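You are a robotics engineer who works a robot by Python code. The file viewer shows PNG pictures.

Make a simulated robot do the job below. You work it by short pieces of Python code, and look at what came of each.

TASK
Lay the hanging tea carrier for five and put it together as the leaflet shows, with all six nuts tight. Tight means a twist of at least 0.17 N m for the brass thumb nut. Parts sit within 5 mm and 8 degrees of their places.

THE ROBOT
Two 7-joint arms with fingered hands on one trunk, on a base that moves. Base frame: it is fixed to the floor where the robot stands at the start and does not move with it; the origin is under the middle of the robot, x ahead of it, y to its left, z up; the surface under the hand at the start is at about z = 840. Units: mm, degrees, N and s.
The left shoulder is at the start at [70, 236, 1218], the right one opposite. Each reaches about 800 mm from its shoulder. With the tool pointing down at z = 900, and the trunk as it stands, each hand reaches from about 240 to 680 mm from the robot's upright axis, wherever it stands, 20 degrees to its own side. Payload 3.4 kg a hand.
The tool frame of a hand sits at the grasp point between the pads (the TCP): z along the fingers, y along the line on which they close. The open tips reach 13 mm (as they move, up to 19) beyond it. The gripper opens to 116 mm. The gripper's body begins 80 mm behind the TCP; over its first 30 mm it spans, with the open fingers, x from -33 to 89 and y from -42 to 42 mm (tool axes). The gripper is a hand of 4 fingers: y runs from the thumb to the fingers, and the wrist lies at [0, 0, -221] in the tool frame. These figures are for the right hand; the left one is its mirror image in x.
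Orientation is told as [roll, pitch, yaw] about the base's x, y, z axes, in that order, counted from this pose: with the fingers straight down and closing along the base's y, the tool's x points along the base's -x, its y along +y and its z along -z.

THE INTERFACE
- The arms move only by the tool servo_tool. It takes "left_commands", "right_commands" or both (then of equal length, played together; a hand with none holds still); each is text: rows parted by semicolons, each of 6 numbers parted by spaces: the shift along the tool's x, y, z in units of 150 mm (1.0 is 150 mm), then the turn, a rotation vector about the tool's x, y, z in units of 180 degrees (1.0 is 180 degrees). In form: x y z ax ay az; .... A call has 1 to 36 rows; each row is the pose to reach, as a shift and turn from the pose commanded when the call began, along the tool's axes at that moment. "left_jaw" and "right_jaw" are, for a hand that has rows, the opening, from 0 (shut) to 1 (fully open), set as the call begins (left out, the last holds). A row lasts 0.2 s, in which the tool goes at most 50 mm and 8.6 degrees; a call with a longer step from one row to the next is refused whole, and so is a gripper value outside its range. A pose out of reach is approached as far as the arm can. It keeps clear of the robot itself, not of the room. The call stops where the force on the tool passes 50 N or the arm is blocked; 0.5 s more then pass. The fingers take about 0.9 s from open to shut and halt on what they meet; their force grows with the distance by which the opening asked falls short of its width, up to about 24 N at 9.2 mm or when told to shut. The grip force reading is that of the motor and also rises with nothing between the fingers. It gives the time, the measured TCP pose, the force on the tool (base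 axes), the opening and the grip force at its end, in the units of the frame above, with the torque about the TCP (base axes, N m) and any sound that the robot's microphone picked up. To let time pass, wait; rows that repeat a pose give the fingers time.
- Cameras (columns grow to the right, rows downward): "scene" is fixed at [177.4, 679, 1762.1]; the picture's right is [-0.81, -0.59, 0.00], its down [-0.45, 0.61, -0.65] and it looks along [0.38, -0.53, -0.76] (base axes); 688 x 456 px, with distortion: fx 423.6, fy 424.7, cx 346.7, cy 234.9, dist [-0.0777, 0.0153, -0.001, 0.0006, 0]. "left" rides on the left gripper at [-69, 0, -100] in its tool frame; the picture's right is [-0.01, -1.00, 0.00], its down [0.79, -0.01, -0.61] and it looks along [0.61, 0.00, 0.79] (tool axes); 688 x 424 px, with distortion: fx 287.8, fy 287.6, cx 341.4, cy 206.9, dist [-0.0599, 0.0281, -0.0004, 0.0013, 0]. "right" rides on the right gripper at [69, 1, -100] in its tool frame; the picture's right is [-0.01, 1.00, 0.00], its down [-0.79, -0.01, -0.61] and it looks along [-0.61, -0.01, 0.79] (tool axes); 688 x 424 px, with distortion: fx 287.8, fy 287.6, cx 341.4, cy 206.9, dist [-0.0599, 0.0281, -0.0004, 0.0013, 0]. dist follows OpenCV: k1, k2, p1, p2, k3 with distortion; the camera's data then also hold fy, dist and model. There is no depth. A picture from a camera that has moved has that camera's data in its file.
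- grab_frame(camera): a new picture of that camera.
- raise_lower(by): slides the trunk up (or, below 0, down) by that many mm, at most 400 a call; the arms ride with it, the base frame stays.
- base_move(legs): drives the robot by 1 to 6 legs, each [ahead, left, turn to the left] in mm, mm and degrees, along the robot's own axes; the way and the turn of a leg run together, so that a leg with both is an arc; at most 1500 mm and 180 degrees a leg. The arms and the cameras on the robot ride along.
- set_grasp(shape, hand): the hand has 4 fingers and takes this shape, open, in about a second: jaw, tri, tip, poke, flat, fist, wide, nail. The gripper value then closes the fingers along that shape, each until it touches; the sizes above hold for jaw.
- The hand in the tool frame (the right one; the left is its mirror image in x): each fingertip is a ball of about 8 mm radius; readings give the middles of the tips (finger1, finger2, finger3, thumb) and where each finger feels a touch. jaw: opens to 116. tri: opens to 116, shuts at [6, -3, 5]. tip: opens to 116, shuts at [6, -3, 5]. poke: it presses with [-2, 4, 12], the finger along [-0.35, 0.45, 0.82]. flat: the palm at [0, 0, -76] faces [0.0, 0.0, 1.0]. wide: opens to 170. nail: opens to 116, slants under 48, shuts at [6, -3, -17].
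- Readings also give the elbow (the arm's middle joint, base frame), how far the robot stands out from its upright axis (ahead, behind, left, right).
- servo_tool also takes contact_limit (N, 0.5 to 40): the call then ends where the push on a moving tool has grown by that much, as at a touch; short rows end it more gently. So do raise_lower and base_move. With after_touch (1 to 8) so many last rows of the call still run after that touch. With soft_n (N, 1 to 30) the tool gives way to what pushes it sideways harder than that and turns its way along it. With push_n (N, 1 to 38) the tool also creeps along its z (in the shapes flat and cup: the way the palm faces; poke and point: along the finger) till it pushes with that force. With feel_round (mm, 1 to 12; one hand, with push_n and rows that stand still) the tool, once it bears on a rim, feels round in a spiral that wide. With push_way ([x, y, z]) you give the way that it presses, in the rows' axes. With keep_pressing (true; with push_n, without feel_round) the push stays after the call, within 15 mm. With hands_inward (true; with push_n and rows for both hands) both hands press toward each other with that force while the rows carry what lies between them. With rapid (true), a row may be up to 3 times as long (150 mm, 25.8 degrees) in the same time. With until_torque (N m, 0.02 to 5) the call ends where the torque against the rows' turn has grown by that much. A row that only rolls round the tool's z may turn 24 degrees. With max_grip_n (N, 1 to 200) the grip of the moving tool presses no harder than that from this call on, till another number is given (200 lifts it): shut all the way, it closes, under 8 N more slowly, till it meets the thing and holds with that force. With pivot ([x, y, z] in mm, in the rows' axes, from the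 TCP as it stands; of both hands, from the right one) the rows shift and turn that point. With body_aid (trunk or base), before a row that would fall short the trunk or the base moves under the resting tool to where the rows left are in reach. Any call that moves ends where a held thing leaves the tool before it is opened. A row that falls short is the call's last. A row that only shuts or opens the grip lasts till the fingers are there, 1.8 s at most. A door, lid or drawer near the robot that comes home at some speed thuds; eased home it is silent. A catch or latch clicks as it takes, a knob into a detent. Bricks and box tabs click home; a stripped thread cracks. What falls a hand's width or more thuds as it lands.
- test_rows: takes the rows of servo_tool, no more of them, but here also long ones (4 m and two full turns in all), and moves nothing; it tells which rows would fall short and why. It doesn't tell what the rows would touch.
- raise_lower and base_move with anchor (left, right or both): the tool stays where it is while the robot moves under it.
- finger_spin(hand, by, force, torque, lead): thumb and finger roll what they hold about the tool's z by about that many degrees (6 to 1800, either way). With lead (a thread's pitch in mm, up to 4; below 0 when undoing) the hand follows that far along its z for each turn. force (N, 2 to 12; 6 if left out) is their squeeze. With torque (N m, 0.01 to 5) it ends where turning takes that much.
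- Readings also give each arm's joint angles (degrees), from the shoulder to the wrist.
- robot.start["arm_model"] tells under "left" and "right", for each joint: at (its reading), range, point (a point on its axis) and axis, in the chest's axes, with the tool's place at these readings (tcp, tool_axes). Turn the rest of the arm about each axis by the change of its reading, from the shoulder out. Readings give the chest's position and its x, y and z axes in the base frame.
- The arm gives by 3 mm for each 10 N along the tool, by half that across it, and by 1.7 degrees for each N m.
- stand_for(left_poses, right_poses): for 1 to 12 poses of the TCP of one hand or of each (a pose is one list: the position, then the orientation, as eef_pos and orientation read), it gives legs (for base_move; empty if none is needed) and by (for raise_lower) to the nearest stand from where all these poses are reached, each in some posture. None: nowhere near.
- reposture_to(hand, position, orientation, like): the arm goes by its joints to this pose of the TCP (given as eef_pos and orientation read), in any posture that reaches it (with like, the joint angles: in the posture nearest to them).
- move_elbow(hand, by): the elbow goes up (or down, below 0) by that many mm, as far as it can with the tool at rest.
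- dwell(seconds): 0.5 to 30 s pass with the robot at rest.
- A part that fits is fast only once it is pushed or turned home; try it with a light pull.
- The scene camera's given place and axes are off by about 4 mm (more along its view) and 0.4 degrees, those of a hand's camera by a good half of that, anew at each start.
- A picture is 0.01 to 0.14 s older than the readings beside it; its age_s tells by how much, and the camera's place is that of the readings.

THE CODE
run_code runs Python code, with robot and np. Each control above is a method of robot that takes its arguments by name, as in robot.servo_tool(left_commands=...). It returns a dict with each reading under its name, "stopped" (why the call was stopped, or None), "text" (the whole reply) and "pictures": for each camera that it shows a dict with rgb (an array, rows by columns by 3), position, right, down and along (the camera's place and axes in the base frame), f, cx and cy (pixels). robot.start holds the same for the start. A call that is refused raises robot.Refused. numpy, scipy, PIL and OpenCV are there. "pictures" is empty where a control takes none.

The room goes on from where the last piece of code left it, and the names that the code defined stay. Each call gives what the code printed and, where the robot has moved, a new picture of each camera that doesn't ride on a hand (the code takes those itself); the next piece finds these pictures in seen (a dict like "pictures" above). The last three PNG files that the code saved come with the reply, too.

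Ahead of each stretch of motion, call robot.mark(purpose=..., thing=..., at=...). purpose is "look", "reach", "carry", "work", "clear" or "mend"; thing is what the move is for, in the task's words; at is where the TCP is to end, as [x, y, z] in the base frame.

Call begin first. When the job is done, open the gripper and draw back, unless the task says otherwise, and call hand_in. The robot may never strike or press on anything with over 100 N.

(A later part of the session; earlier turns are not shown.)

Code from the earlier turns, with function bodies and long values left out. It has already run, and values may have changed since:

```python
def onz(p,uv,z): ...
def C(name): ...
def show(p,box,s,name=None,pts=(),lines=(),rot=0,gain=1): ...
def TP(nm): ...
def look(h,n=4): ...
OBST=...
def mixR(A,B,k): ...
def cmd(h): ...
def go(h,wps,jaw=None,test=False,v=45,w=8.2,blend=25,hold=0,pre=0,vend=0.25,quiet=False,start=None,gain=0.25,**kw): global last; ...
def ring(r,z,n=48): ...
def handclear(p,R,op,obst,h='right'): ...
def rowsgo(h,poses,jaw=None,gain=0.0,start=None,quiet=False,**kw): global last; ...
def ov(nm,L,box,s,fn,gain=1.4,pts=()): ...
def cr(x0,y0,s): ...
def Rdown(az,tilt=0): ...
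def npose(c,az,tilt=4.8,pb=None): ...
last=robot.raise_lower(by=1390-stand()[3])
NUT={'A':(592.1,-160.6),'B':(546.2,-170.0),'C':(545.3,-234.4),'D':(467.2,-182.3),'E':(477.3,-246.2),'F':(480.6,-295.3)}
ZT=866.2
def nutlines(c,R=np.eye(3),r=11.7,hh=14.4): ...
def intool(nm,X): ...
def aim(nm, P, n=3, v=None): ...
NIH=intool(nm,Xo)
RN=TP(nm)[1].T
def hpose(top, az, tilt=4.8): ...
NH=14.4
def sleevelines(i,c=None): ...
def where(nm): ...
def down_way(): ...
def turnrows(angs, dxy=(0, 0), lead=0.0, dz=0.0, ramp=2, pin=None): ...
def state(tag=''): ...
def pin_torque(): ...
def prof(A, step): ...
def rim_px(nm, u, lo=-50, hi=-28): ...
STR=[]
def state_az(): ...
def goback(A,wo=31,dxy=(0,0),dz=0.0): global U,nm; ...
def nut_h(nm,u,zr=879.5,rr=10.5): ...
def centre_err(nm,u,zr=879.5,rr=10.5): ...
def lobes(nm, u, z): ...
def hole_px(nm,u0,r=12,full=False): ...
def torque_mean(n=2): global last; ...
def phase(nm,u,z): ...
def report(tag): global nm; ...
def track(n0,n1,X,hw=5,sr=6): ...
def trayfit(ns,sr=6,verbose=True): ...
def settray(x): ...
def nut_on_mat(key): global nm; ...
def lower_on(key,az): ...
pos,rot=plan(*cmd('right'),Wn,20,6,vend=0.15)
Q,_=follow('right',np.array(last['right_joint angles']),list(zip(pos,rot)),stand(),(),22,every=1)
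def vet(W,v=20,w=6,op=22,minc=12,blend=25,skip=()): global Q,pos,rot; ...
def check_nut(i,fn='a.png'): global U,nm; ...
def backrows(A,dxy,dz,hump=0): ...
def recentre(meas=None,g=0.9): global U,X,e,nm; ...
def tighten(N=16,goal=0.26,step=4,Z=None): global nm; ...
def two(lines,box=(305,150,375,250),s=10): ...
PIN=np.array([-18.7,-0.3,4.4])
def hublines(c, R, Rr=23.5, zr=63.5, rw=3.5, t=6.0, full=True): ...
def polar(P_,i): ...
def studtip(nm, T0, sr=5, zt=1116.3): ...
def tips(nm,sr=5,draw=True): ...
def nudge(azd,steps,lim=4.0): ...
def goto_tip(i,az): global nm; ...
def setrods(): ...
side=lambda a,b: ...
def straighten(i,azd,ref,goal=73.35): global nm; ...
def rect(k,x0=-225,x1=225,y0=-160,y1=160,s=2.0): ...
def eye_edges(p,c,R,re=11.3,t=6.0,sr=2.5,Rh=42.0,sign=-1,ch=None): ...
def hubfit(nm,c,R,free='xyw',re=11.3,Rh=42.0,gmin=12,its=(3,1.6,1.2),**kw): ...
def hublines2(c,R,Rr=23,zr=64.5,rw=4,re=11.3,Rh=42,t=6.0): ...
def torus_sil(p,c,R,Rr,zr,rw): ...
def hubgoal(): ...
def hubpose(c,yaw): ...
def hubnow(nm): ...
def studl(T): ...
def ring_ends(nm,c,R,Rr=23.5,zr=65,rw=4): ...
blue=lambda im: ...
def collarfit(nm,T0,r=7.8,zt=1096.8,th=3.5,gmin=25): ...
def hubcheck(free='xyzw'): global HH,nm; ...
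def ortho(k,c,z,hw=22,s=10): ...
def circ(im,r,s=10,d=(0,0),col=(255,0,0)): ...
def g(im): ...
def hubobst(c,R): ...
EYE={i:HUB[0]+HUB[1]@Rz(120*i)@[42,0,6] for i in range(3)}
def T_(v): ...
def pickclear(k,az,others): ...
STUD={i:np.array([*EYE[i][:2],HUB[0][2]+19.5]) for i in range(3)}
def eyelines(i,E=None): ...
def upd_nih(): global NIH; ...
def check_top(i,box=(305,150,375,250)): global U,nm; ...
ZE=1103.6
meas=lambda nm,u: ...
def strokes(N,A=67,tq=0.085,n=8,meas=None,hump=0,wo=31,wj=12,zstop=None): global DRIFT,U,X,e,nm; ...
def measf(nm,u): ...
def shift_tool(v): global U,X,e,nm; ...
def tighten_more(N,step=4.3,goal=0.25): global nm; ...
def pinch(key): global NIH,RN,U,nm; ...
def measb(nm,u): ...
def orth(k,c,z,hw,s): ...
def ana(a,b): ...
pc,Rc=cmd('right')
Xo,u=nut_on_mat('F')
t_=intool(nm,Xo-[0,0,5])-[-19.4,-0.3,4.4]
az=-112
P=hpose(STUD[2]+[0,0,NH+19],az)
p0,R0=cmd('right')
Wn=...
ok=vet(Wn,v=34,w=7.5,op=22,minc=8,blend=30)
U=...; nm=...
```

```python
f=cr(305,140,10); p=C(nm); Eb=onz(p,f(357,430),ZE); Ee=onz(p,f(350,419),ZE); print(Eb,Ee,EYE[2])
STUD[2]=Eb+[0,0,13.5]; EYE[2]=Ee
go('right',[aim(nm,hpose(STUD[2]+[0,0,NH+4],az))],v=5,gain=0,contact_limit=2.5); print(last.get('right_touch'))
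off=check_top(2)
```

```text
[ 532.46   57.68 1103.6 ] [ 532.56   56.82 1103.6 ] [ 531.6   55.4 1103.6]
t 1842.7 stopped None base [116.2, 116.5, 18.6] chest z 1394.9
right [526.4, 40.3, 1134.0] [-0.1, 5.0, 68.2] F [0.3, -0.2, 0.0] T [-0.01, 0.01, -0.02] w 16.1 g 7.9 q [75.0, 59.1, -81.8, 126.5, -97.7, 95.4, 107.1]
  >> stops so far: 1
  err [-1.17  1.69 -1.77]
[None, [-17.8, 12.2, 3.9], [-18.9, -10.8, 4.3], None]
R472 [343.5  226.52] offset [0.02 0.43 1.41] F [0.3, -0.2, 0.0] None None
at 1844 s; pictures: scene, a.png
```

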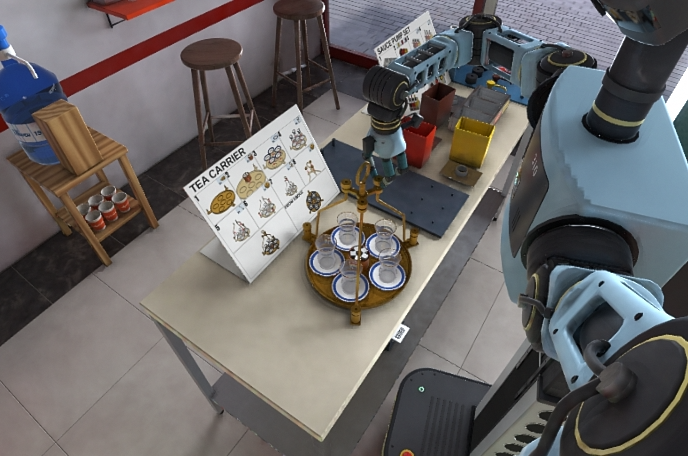

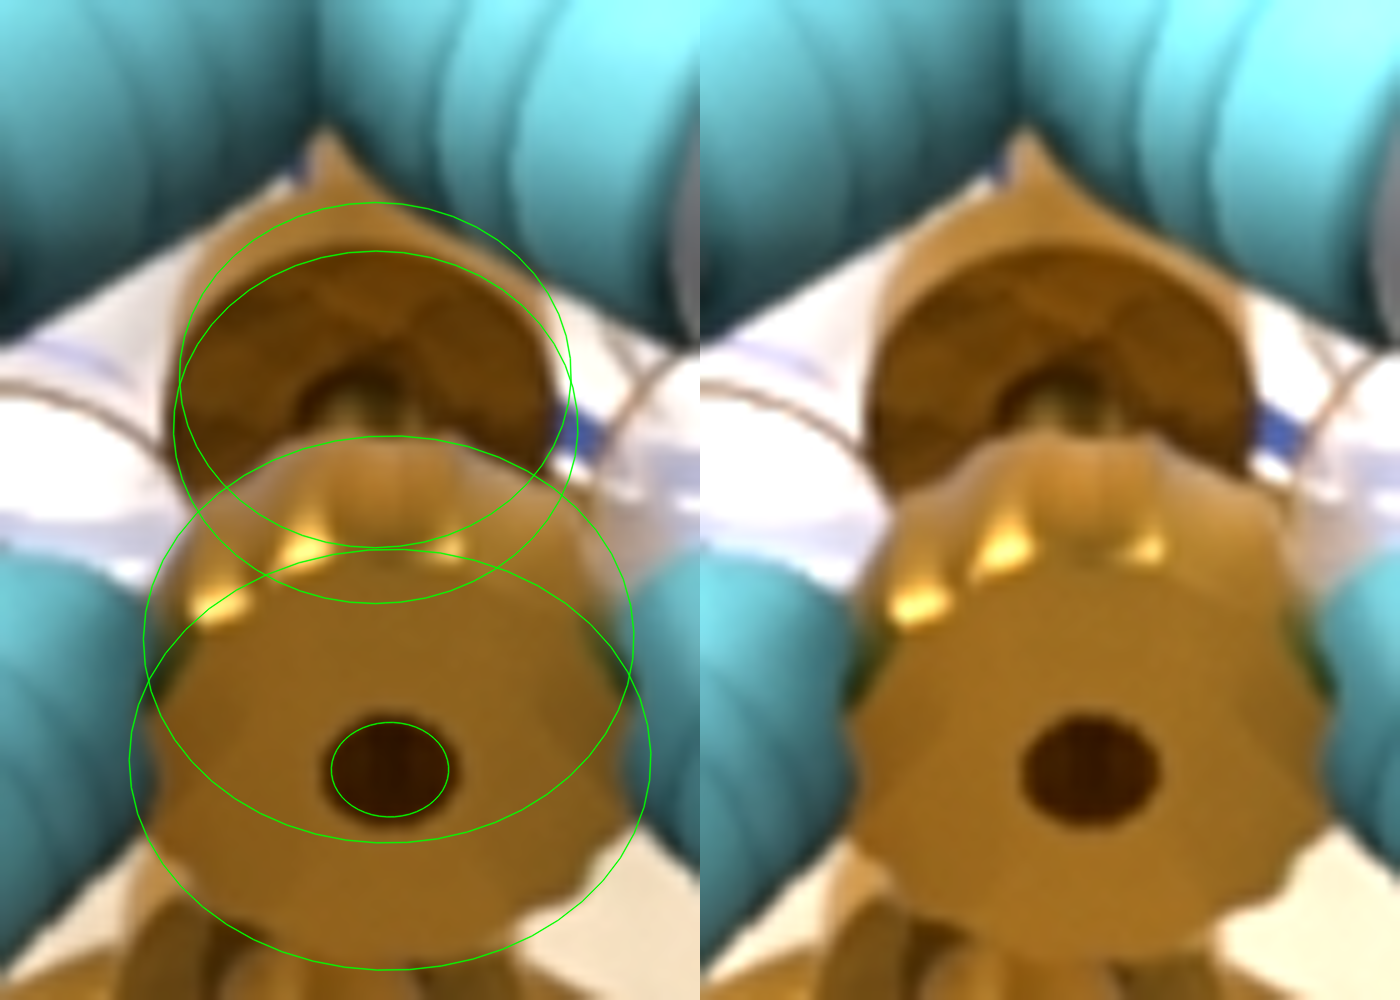

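```python
STUD[2]=STUD[2]+[0.48,-0.89,0]; EYE[2]=EYE[2]+[0.48,-0.89,0]; off=where(nm)[0]-STUD[2]; print(off.round(2))
pc,Rc=cmd('right'); rows=[(pc-np.array([*off[:2],0])-[0,0,z_],Rc) for z_ in (0,0.3,1,2,3,4,5,6,7,7.8)]
rowsgo('right',rows+rows[-1:],contact_limit=2.5); print(last.get('right_touch')); off=check_top(2)
```

```text
[-0.46  1.32  1.41]
t 1848.3 stopped None base [116.2, 116.5, 18.6] chest z 1394.9
right [525.7, 38.5, 1128.3] [-0.1, 4.9, 68.2] F [0.0, -1.1, -0.5] T [-0.05, 0.01, 0.01] w 16.1 g 8.2 q [74.2, 59.5, -82.3, 126.4, -98.8, 94.6, 106.6]
  >> stops so far: 1
  err [-2.33  1.21  0.33]
[None, [-18.7, 11.7, 4.5], [-19.3, -10.8, 3.6], None]
R473 [343.43 226.45] offset [-1.09 -0.19 -5.02] F [0.0, -1.1, -0.5] None None
at 1850 s; pictures: scene, a.png
```

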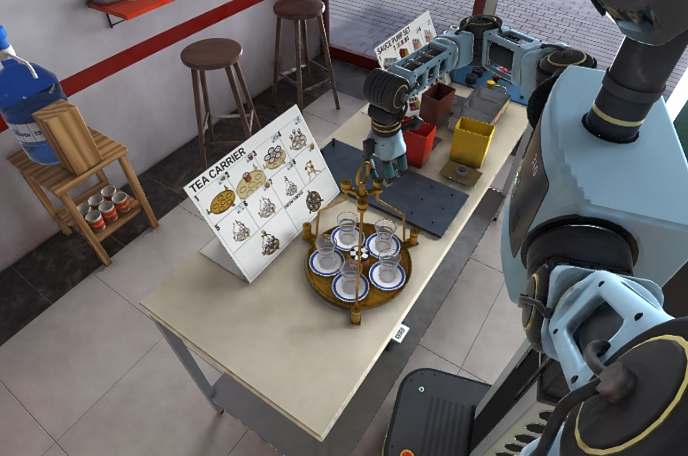

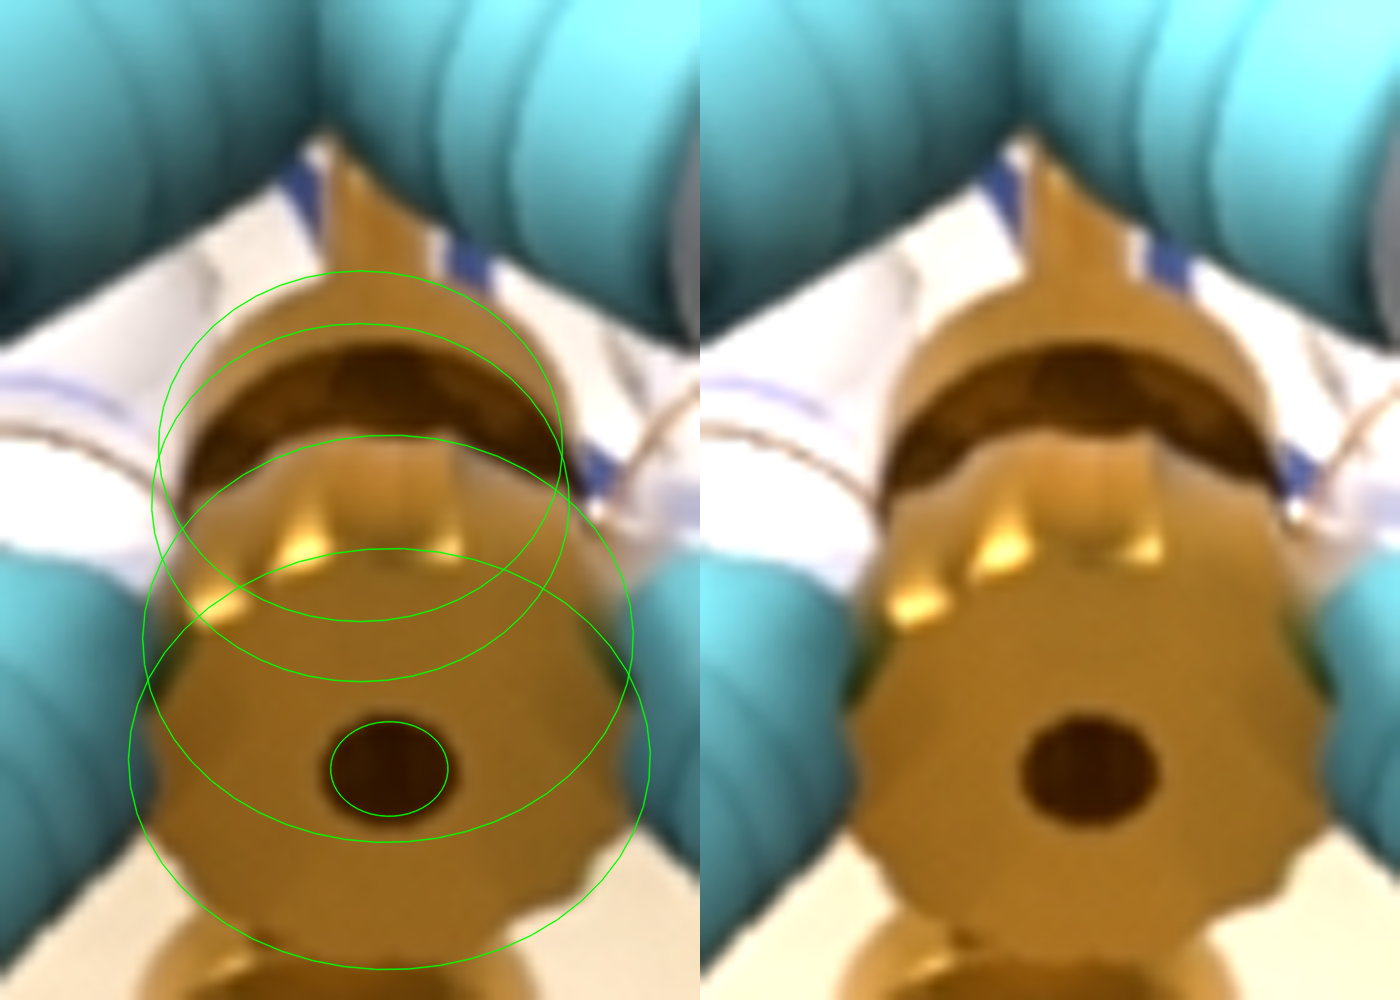

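```python
robot.mark(purpose='work',thing='brass thumb nut: screw it onto the arm\'s top stud',at=(cmd('right')[0]-[0,0,7]).round().tolist())
rows=turnrows([0,0,0,0]+prof(52,8.3)); rows+=rows[-1:]*2
rowsgo('right',rows,push_n=2.5,push_way=down_way(),quiet=True); state()
nm=look('right',1); U=hole_px(nm,U); X,e=meas(nm,U); print(U,X.round(2),e.round(2),'gap',round(X[2]-NH-ZE,2))
measc=lambda nm,u:(lambda r:(r[0],r[1]+TP(nm)[1]@[0.5,0,0]))(meas(nm,u))
if 4.5<X[2]-NH-ZE<7.8 and not last['stopped']:
    DRIFT=np.zeros(2); HIST=[]
    rowsgo('right',backrows(70,0.5*e[:2],0.3*e[2]),jaw=31,rapid=True,quiet=True); state(); nm=look('right',2); U=hole_px(nm,U); X,e=measc(nm,U); print(U,X.round(2),e.round(2),'gap',round(X[2]-NH-ZE,2),phase(nm,U,X[2])[2])
    if np.linalg.norm(e)<4 and not last['stopped']: strokes(3,70,meas=measc,wj=10)
two(nutlines(X,r=12,hh=10),box=(230,150,450,400),s=3); print(last['right_joint angles'])
```

```text
t 1852.9 pin [ 533.7   54.6 1118. ] az 195.8 F [0.4, 0.1, 2.7] mean [0.19, 0.28, 1.9] T [-0.01, -0.05, 0.03] g 8.0 w 16.2 [[-18.4, 12.0, 4.3], [-18.4, -11.7, 3.9]] |  
[343.06 227.65] [ 533.39   56.08 1124.71] [0.37 0.79 1.36] gap 6.71
 t 1857.5 pin [ 534.3   54.1 1117.4] az 265.8 F [0.0, 0.6, -0.4] mean None T [0.0, -0.01, -0.03] g 0.1 w 30.3 [] |  
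[342.11 230.33] [ 533.55   55.32 1124.1 ] [-0.15  0.84  2.4 ] gap 6.1 (12, np.float64(0.24), np.float64(3.0))
  recentred [341.07 226.87] [ 532.65   56.32 1124.03] [0.2 0.  0.8]
t 1868.5 F [ 0.  -1.3 -1.4] T 0.033 g 8.6 2 end hole [340.1 226.4] | nut [ 533.52   56.17 1123.42] gap 5.42 ph 22.4 err [ 0.5 -0.4  1.4] az 196.0 266.1 drift [ 0.  -0.2]  
t 1874.9 F [ 0.4 -0.2 -2.6] T 0.006 g 8.2 2 end hole [339. 227.] | nut [ 532.73   55.94 1122.67] gap 4.67 ph 16.7 err [-0.3 -0.2 -0.3] az 196.2 266.0 drift [ 0.1 -0.2]  
t 1885.5 F [ 0.7 -0.2 -2. ] T 0.027 g 8.1 2 end hole [342.6 225. ] | nut [ 533.97   56.02 1122.71] gap 4.71 ph 5.8 err [-0.5  0.5 -0.4] az 196.1 266.1 drift [ 0.2 -0.3]  
[71.5, 59.7, -80.2, 126.4, -101.6, 94.8, 88.2]
at 1885 s; pictures: scene, a.png
```

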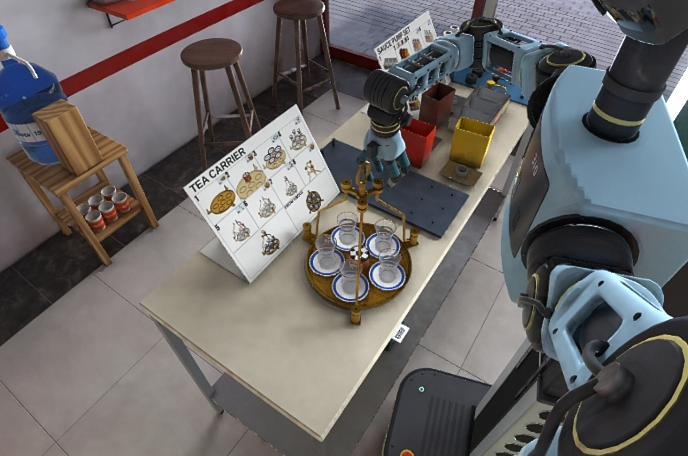

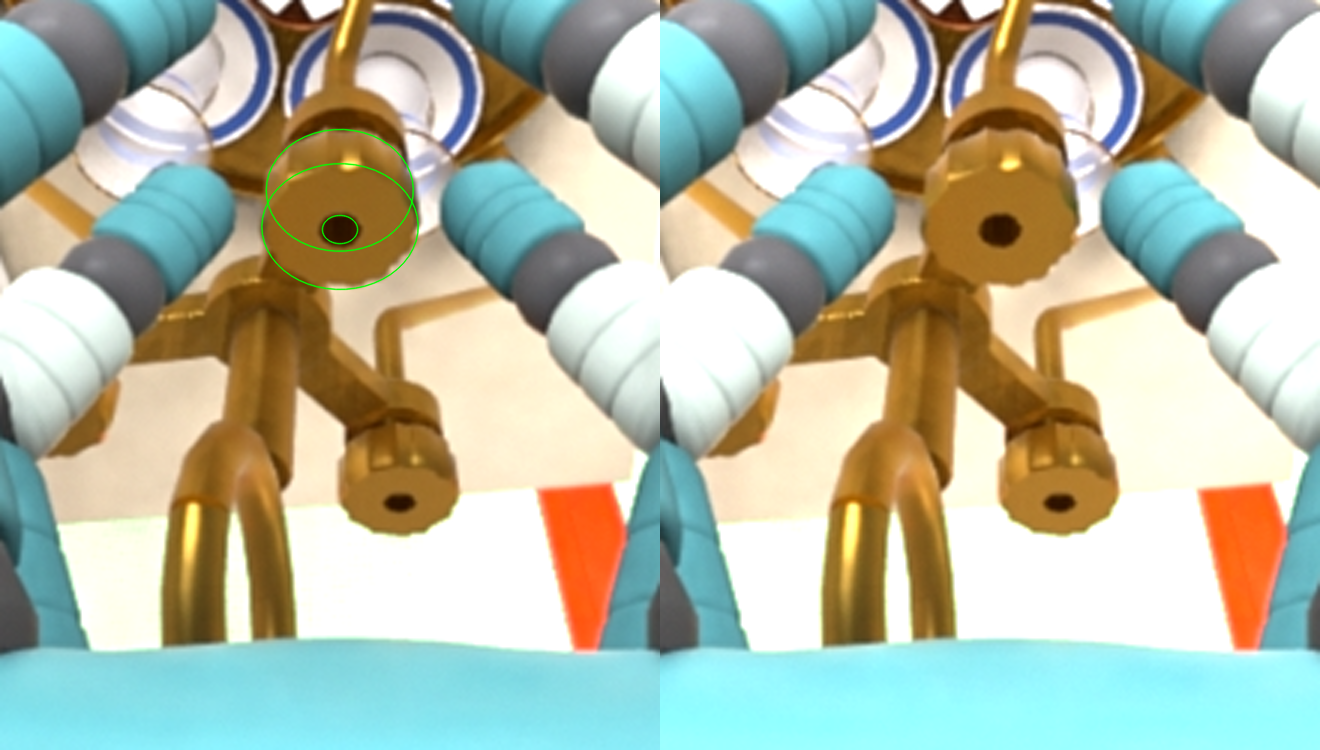

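```python
ZF={'z':ZE+NH+5.0,'n':len(HIST),'A':69,'s':len(STR)}
strokes(14,70,meas=measb,n=8,wj=10,tq=0.075,zstop=1.9)
two(nutlines(X,r=12,hh=10),box=(290,150,390,290),s=5)
```

```text
raw gap 5.13 t 1895.9 F [-0.4 -1.2 -1.5] T -0.0 g 7.7 2 end hole [343.  225.5] | nut [ 534.02   55.87 1122.89] gap 4.89 ph 0.8 err [ 0.4 -0.3 -0.7] az 195.8 266.0 drift [ 0.1 -0.4]  
    raw gap 5.18 t 1906.4 F [ 1.3 -0.6 -2.6] T 0.006 g 8.2 2 end hole [341.1 224.8] | nut [ 533.02   57.57 1122.82] gap 4.82 ph 20.6 err [ 0.8  0.6 -0.7] az 196.0 266.0 drift [ 0.3 -0.5]  
    raw gap 4.58 t 1913.1 F [-1.2 -0.6 -2.1] T 0.014 g 7.9 2 end hole [341.2 225. ] | nut [ 534.     55.74 1122.61] gap 4.61 ph 14.4 err [ 0.2 -1.9 -0.5] az 196.0 266.0 drift [ 0.1 -0.6]  
    raw gap 5.01 t 1924.6 F [ 1.  -0.6  2.8] T 0.025 g 8.0 2 end hole [342.3 223.6] | nut [ 532.47   57.32 1122.57] gap 4.57 ph 4.2 err [-1.7  1.3  0.1] az 195.7 265.9 drift [ 0.3 -0.7]  
    raw gap 4.24 t 1935.0 F [-1.5 -1.4 -2.1] T 0.039 g 8.0 2 end hole [343.4 225. ] | nut [ 533.29   54.9  1122.35] gap 4.35 ph 2.3 err [ 0.7 -0.7  0.3] az 195.9 266.0 drift [ 0.1 -0.9]  
    raw gap 4.16 t 1945.4 F [0.5 1.  1. ] T 0.016 g 8.1 2 end hole [342. 226.] | nut [ 532.7    55.64 1122.16] gap 4.16 ph 20.4 err [-0.8  0.3 -0.2] az 196.1 265.9 drift [ 0.1 -0.8]  
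    raw gap 3.73 t 1955.8 F [-2.9  0.6  0.7] T 0.035 g 7.7 2 end hole [343.1 225.4] | nut [ 534.56   55.47 1121.9 ] gap 3.9 ph 16.8 err [-0.5 -0.6 -0.7] az 196.0 266.1 drift [-0.3 -0.7]  
    raw gap 3.79 t 1966.2 F [ 1.4 -0.   2.5] T -0.013 g 8.2 2 end hole [342.3 225.5] | nut [ 533.02   56.06 1121.73] gap 3.73 ph 3.4 err [-0.5  1.4  0.7] az 195.9 265.9 drift [-0.1 -0.7]  
    raw gap 3.47 t 1976.6 F [-0.7 -0.7 -1.6] T 0.049 g 8.0 2 end hole [341.  228.2] | nut [ 532.8    55.89 1121.52] gap 3.52 ph 29.6 err [ 1.7 -0.5  1. ] az 196.0 265.9 drift [-0.2 -0.8]  
    raw gap 3.14 t 1987.0 F [ 2.9  2.1 -1.5] T 0.017 g 7.8 2 end hole [340.9 227.3] | nut [ 532.57   55.76 1121.29] gap 3.29 ph 18.8 err [-0.3  0.  -1. ] az 195.7 265.8 drift [ 0.2 -0.5]  
    raw gap 4.0 t 1997.5 F [ 0.2 -0.4  0.5] T 0.037 g 8.5 2 end hole [341.4 225. ] | nut [ 532.69   55.97 1121.29] gap 3.29 ph 14.4 err [ 0.3  0.3 -0.2] az 196.0 266.1 drift [ 0.3 -0.5]  
    raw gap 3.09 t 2007.9 F [ 0.6  0.1 -1.7] T 0.021 g 7.5 2 end hole [342.  227.2] | nut [ 533.15   56.36 1121.1 ] gap 3.1 ph 4.0 err [-0.  -0.2 -0.7] az 196.0 266.0 drift [ 0.3 -0.5]  
    raw gap 2.99 t 2015.1 F [-0.2  0.7 -1. ] T 0.017 g 8.1 2 end hole [342.8 224.5] | nut [ 532.78   55.38 1120.93] gap 2.93 ph 0.3 err [ 0.2  0.5 -1. ] az 196.1 266.0 drift [ 0.3 -0.4]  
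    raw gap 2.33 t 2021.8 F [-0.1  0.6  0.8] T 0.018 g 7.9 2 end hole [340.6 225.5] | nut [ 533.18   55.05 1120.64] gap 2.64 ph 18.5 err [ 0.7 -0.5  0.5] az 196.1 266.0 drift [ 0.3 -0.3]
at 2022 s; pictures: scene, a.png
```

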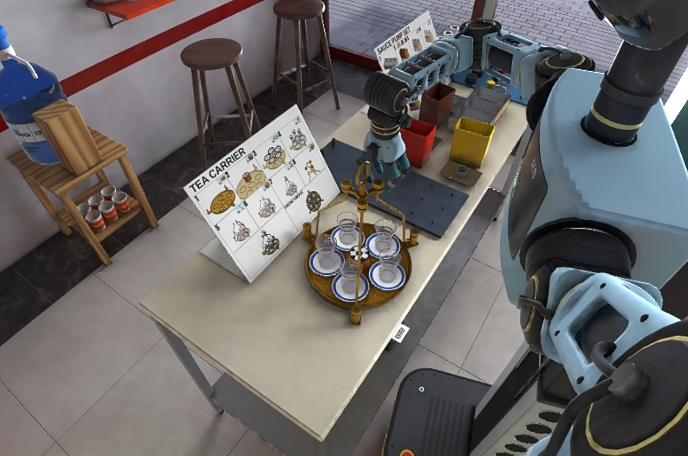

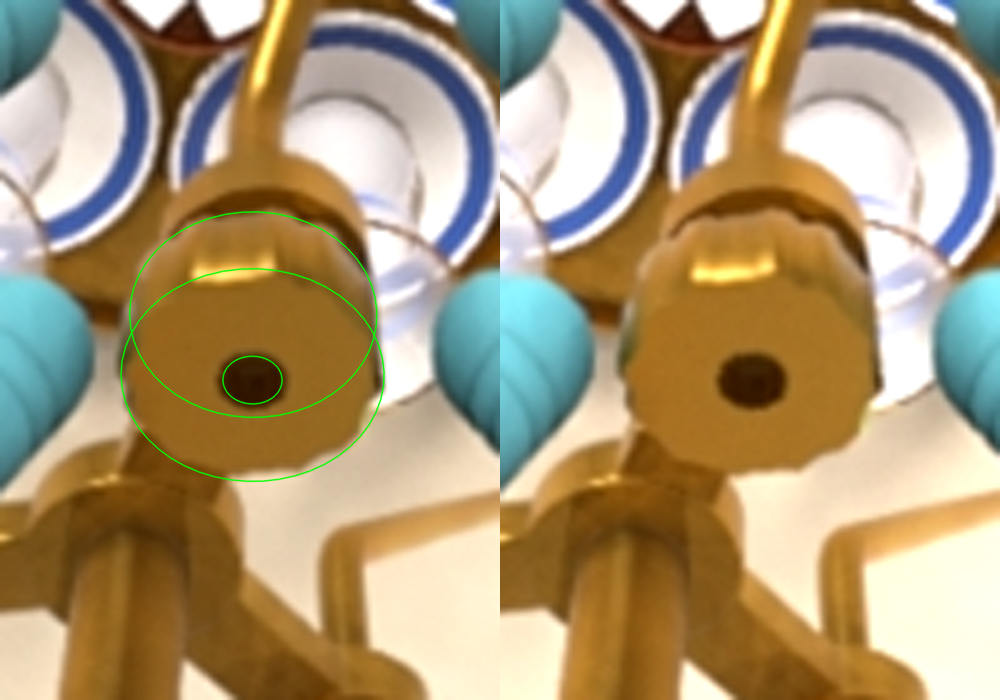

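```python
strokes(8,70,meas=measb,n=14,wj=8,tq=0.075)
two(nutlines(X,r=12,hh=10),box=(290,150,390,290),s=6); print(U)
```

```text
torques [0.07 0.03 0.02]
    raw gap 2.1 t 2034.7 F [-0.4 -0.6 -1.8] T 0.039 g 13.9 2 end hole [341.1 225. ] | nut [ 533.52   56.21 1120.36] gap 2.36 ph 15.2 err [ 0.7 -1.   0.3] az 196.2 265.9 drift [ 0.2 -0.4]  
    raw gap 1.43 t 2046.8 F [ 0.4  0.6 -4.1] T 0.031 g 14.5 2 end hole [341.3 224.7] | nut [ 533.78   55.46 1119.98] gap 1.98 ph 3.8 err [-0.4  0.3  0.4] az 196.4 266.2 drift [ 0.3 -0.3]  
    raw gap 1.57 t 2058.2 F [-1.4 -2.6 -2.1] T 0.059 g 14.3 2 end hole [342.7 226.3] | nut [ 534.16   55.71 1119.74] gap 1.74 ph 0.7 err [-0.3  0.2 -0. ] az 195.9 266.3 drift [ 0.1 -0.7]  
   torques [0.08 0.05 0.09]
    raw gap 1.08 t 2071.1 F [2.  1.  1.2] T 0.076 g 13.5 2 end hole [342.1 227.4] | nut [ 534.45   55.75 1119.43] gap 1.43 ph 19.3 err [ 0.7 -0.6  0.5] az 196.4 265.8 drift [ 0.4 -0.5]  
halt
[339.87 225.32]
at 2071 s; pictures: scene, a.png
```

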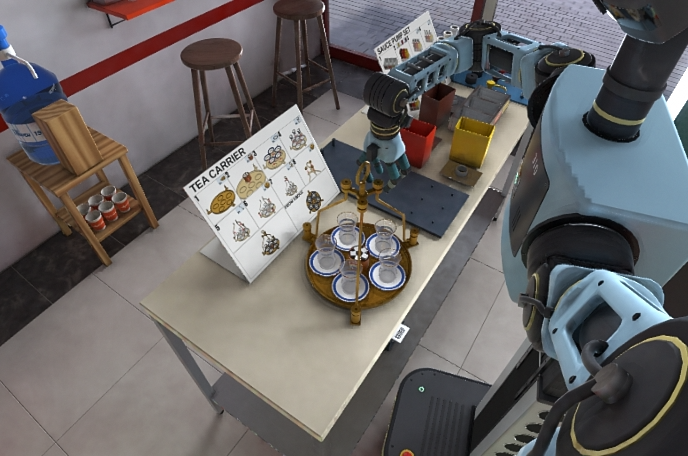

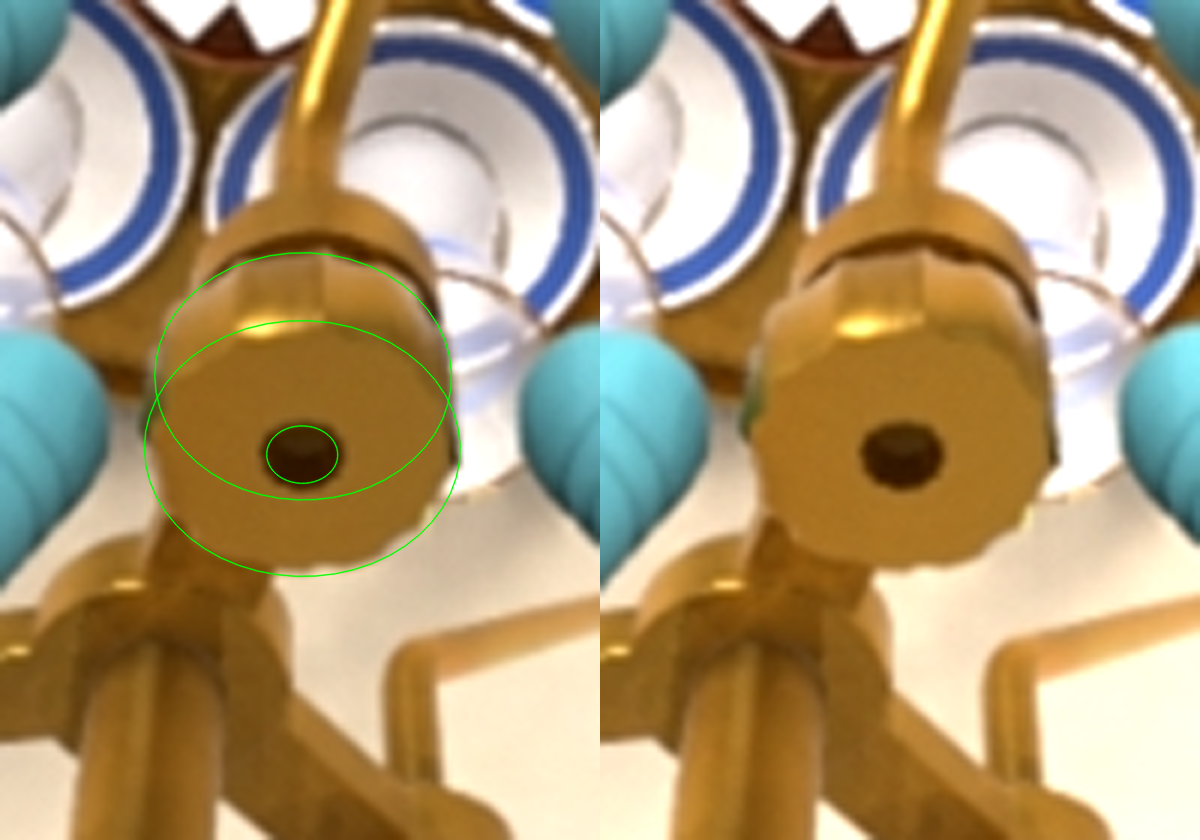

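```python
ZF['step']=False; et=TP(nm)[1].T@e; shift_tool(et+[0.4,0,0])
ok=tighten(15,goal=0.255,step=4.6); print(ok); two([],box=(290,150,390,290),s=5)
```

```text
raw gap 1.2 [342.65 226.77] [ 534.07   56.59 1119.37] e tool [-1.58  0.49  0.49] az 266.0
t 2074.0 stopped None base [116.2, 116.5, 18.6] chest z 1397.0
right [533.6, 38.3, 1120.9] [-0.3, 4.9, 85.8] F [0.5, 0.0, -1.5] T [-0.04, -0.02, -0.1] w 4.8 g 23.8 q [69.1, 59.1, -78.5, 126.1, -103.1, 95.7, 88.4]
  >> stops so far: 1
  tips [[18.7, 6.4, 4.6], [-18.8, 17.4, 4.0], [-18.2, -16.0, 3.5], [19.3, -2.8, 2.8]] {'right_touch': [None, [-18.1, 11.9, 3.8], [-20.1, -11.4, 4.4], None]}
gripped [342.52 226.67] -0.105
0 az 261.4 T 0.052 F tool [-0.6  1.   2.3] hole [342.84 226.81] [[-18.7, 11.9, 3.9], [-18.5, -10.9, 4.4]]  
1 az 257.0 T 0.059 F tool [-0.9  1.2  3.9] hole [343.01 226.8 ] [[-17.8, 12.0, 4.1], [-19.0, -11.3, 4.1]]  
2 az 252.5 T 0.108 F tool [-1.1  0.6  2.7] hole [343.04 226.99] [[-18.1, 12.6, 3.6], [-19.1, -10.6, 3.7]]  
3 az 247.9 T 0.102 F tool [-0.6 -0.1  1.6] hole [342.9  227.07] [[-17.8, 12.1, 4.5], [-19.4, -10.6, 4.1]]  
4 az 243.3 T 0.141 F tool [-0.8 -0.6  2.6] hole [342.91 227.03] [[-18.3, 11.9, 3.9], [-19.0, -11.4, 4.1]]  
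5 az 238.8 T 0.134 F tool [ 0.3 -0.2  2.5] hole [342.95 226.68] [[-17.8, 12.1, 4.2], [-18.5, -10.4, 4.2]]  
6 az 234.3 T 0.094 F tool [1.  0.4 2.2] hole [343.15 226.16] [[-19.1, 12.1, 4.3], [-19.3, -11.0, 3.6]]  
7 az 229.5 T 0.129 F tool [1.4 0.6 1.9] hole [343.24 226.01] [[-17.4, 11.4, 4.4], [-19.3, -10.3, 3.9]]  
8 az 225.2 T 0.187 F tool [-0.8 -0.9  1.8] hole [343.11 226.45] [[-17.7, 11.6, 4.2], [-19.0, -11.2, 3.9]]  
9 az 220.3 T 0.196 F tool [-1.4 -0.9  1.7] hole [342.9  226.84] [[-18.5, 11.9, 4.9], [-19.4, -10.4, 3.9]]  
10 az 216.0 T 0.171 F tool [ 0.  -0.6  2.3] hole [342.99 226.37] [[-18.8, 11.9, 4.2], [-19.0, -11.1, 4.2]]  
11 az 211.2 T 0.108 F tool [ 0.9 -0.4 -0.1] hole [342.66 226.61] [[-18.7, 12.1, 4.3], [-18.0, -11.8, 3.9]]  
12 az 206.5 T 0.248 F tool [ 1.2 -2.8 -1.2] hole [342.55 226.14] [[-19.4, 11.7, 3.9], [-17.9, -11.5, 3.8]]  
13 az 202.1 T 0.222 F tool [ 2.4 -1.2  1.5] hole [342.63 225.51] [[-18.9, 11.6, 4.4], [-18.6, -11.1, 4.1]]  
14 az 197.6 T 0.229 F tool [ 1.7 -1.   1.4] hole [342.6  225.38] [[-18.4, 12.1, 4.2], [-18.1, -11.1, 4.3]]  
False
at 2089 s; pictures: scene, a.png
```

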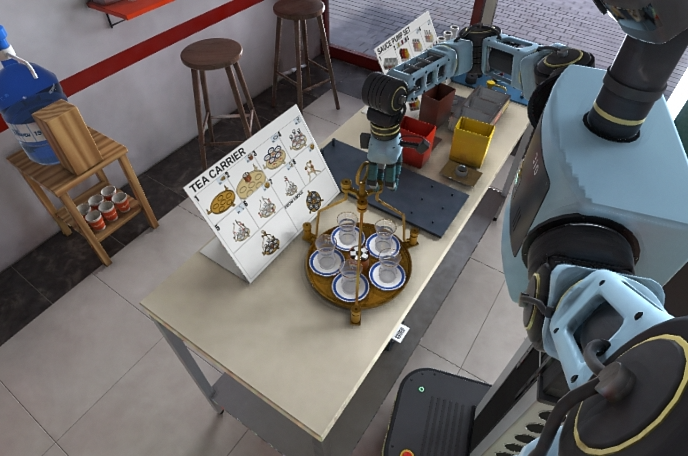

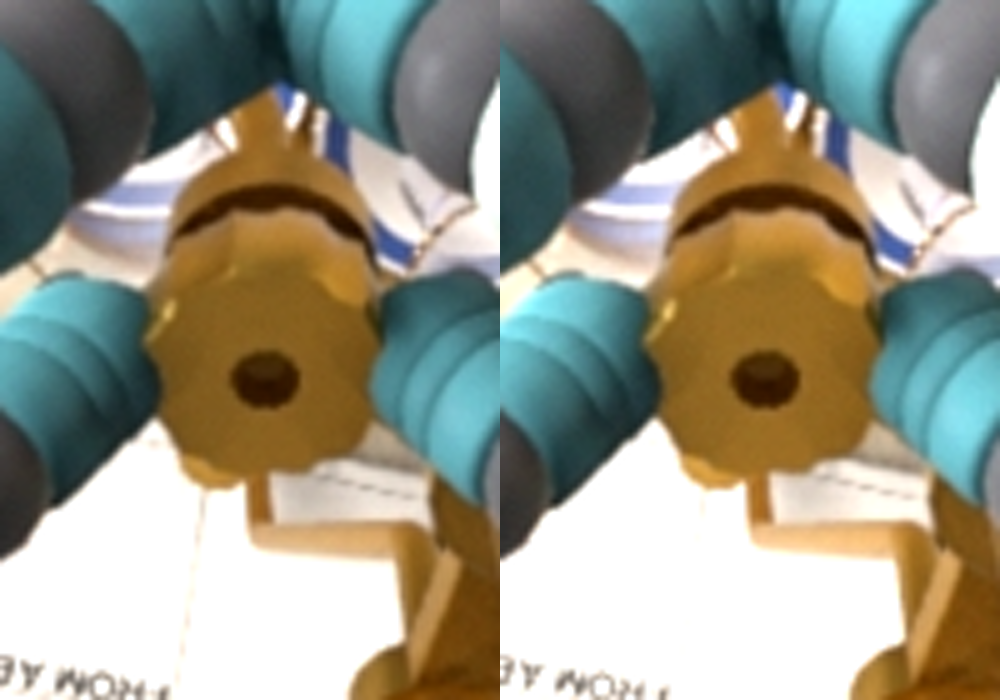

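```python
tighten_more(1,step=3.8,goal=0.3); print(torque_mean(2).round(3))
```

```text
0 az 193.7 T [0.25 0.21 0.21] F tool [ 1.2 -3.2  1.4] hole [342.34 225.22] [[-19.4, 12.4, 3.1], [-17.6, -11.3, 3.9]]  
[0.21 0.2  0.18]
at 2092 s; pictures: scene
```

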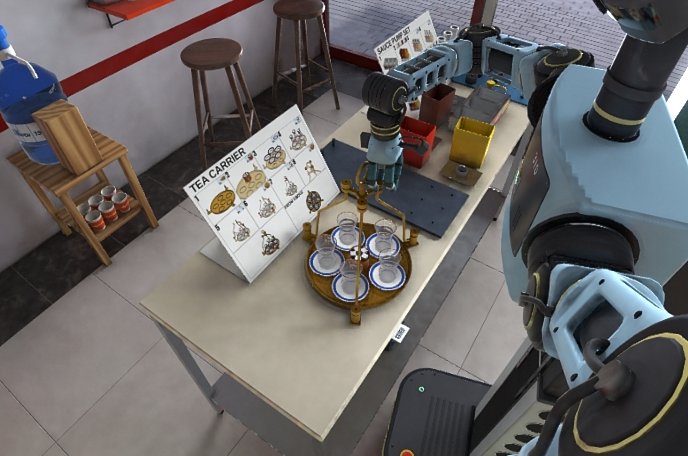

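```python
rowsgo('right',backrows(61,(0,0),0),jaw=31,rapid=True,quiet=True); state()
nm=look('right',3); U=hole_px(nm,(342,226)); X,e=measf(nm,U); et=TP(nm)[1].T@e; print(U,et.round(2),round(state_az(),1),phase(nm,U,X[2])[2])
if not (-1.9<et[0]<-0.5 and abs(et[1])<1.3 and abs(et[2])<1.6): shift_tool(et+[1.1,0,0])
two(nutlines(X,r=12,hh=10),box=(290,150,390,290),s=5)
```

```text
t 2094.3 pin [ 534.7   56.3 1114. ] az 254.3 F [-0.2, 0.0, 1.0] mean None T [0.03, 0.01, 0.01] g 0.1 w 31.4 [] |  
    raw gap 1.83 [341.2  225.26] [-0.47 -0.18  0.28] 254.3 (12, np.float64(0.25), np.float64(26.7))
    raw gap 1.42 [341.96 227.03] [ 534.3    55.   1119.47] e tool [-0.54  0.17 -0.89] az 254.2
at 2095 s; pictures: scene, a.png
```

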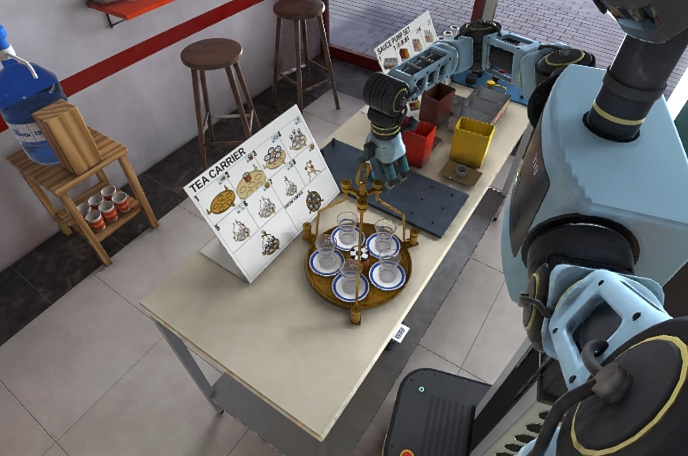

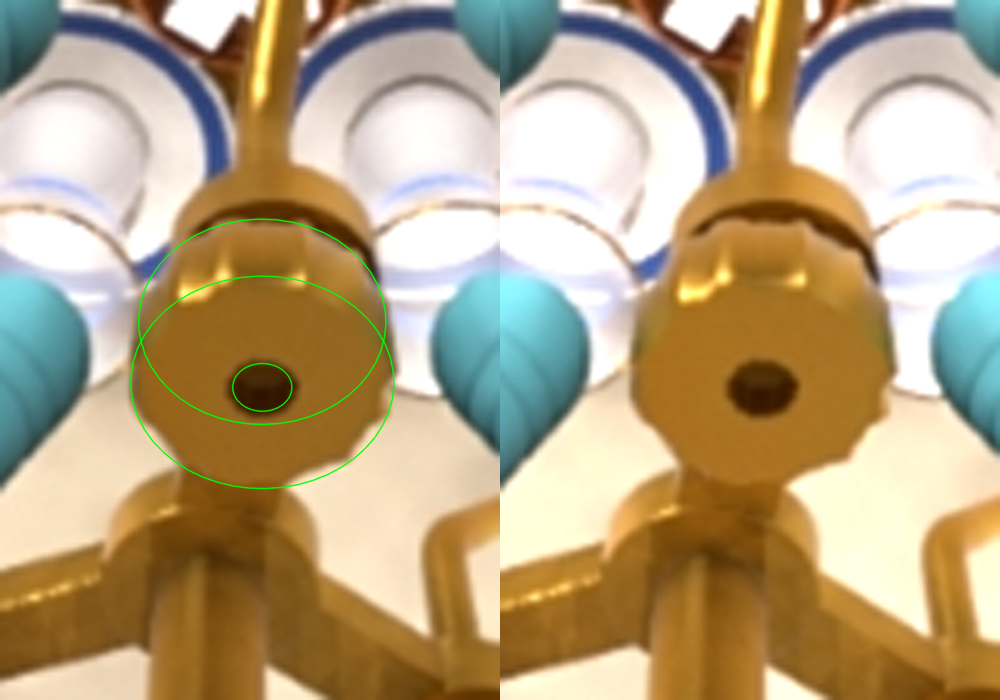

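```python
ok=tighten(9,goal=0.26,step=4.5); print(ok); two([],box=(290,150,390,290),s=5)
```

```text
t 2097.0 stopped None base [116.2, 116.5, 18.6] chest z 1398.5
right [528.7, 38.1, 1118.8] [-0.3, 5.0, 74.1] F [-0.5, 0.3, -1.1] T [0.0, 0.03, -0.08] w 6.2 g 24.1 q [69.0, 59.1, -78.7, 126.0, -102.1, 95.5, 100.2]
  >> stops so far: 1
  tips [[19.8, 6.0, 3.9], [-18.8, 16.8, 3.5], [-19.0, -16.5, 4.1], [19.1, -4.4, 2.6]] {'right_touch': [None, [-17.7, 12.5, 3.3], [-18.4, -12.2, 3.9], None]}
gripped [341.74 228.03] -0.083
0 az 249.8 T 0.065 F tool [0.1 0.8 2.6] hole [342.36 227.8 ] [[-17.8, 12.2, 3.9], [-19.0, -9.9, 3.2]]  
1 az 245.5 T 0.162 F tool [ 0.2 -0.1  2.4] hole [342.38 228.37] [[-17.6, 11.6, 4.2], [-19.6, -11.0, 5.0]]  
2 az 241.2 T 0.193 F tool [0.4 0.4 2.2] hole [342.5  227.33] [[-19.5, 12.1, 3.4], [-17.8, -10.6, 3.9]]  
3 az 236.9 T 0.237 F tool [1.  0.7 1.1] hole [342.48 226.69] [[-19.0, 12.2, 4.2], [-17.9, -11.5, 4.2]]  
4 az 232.3 T 0.253 F tool [0.9 0.9 1.7] hole [342.46 226.43] [[-19.1, 12.0, 4.6], [-18.1, -10.5, 4.3]]  
5 az 228.0 T 0.233 F tool [-0.3  2.2  2.4] hole [342.69 226.52] [[-18.6, 11.8, 3.1], [-17.7, -10.7, 4.8]]  
6 az 223.5 T 0.259 F tool [0.8 1.  2.4] hole [342.5  226.39] [[-18.3, 12.0, 3.6], [-18.4, -10.7, 3.8]]  
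7 az 218.7 T 0.301 F tool [1.  1.7 2.5] hole [342.59 226.33] [[-18.7, 12.1, 4.0], [-17.7, -11.0, 3.7]]  
confirm [0.29 0.22]
True
at 2117 s; pictures: scene, a.png
```

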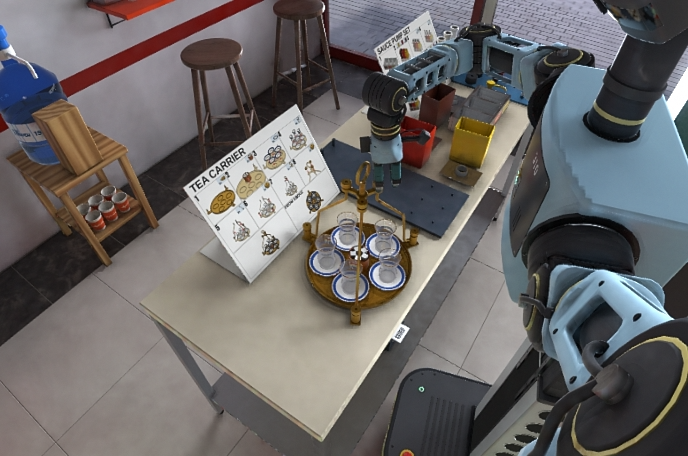

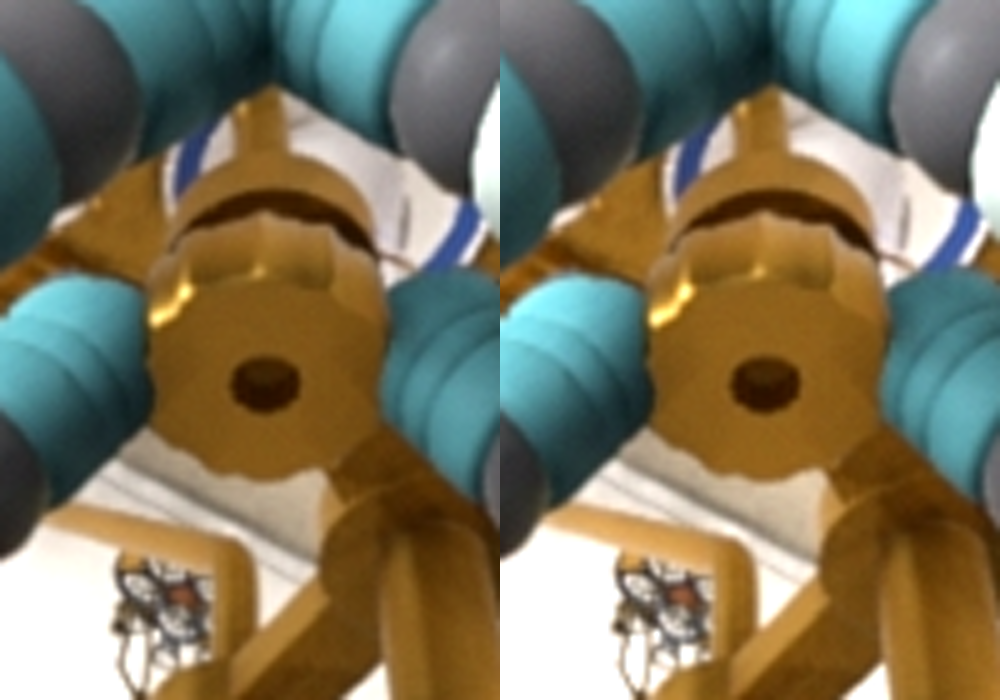

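```python
p0,R0=cmd('right'); xh=R0[:,0].copy(); xh[2]=0; xh/=np.linalg.norm(xh)
OBST['n2']=np.vstack([np.array([534,55.8,ZE+z_])+ring(12,0)[::3] for z_ in (6,11,16)])
R1=Rdown(232,4.8); P=(np.array([512,22,1255.]),R1)
Wn=[(p0+[0,-2,28],R0),(p0+[-3,-14,80],mixR(R0,R1,0.5)),P]
ok=vet(Wn,v=30,w=6,op=46,minc=8,blend=15,skip=('n2','plate','P2')); print(Q[::2].round())
if ok:
    robot.mark(purpose='clear',thing='tea carrier',at=P[0].round().tolist())
    rowsgo('right',[(p0,R0)]*2+list(zip(pos,rot))+[(pos[-1],rot[-1])],jaw=46)
    nm=look('right',8); show(C(nm),(130,0,560,300),3.5,'a.png',gain=1.4)
```

```text
7 rows; nearest [((18, 'hub', 'prox'), 0), ((24, 'hub', 'dist'), 1), ((28, 'hub', 'dist'), 2)] q end [ 80.  61. -64. 129. -80. 111. 125.] margin 4.0 every row is in reach
[[  66.   59.  -76.  126. -100.   95.  135.]
 [  69.   60.  -73.  127.  -95.   99.  136.]
 [  75.   61.  -68.  129.  -86.  105.  130.]
 [  80.   61.  -64.  129.  -80.  110.  126.]]
t 2122.4 stopped None base [116.2, 116.5, 18.6] chest z 1398.9
right [513.1, 23.6, 1253.3] [0.0, 4.9, 52.3] F [0.2, -0.7, -0.1] T [-0.02, 0.01, 0.04] w 46.0 g 0.0 q [85.0, 61.8, -69.1, 128.6, -78.6, 108.3, 124.3]
  >> stops so far: 1
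  err [ 1.1  1.6 -1.7]
at 2122 s; pictures: scene, a.png
```

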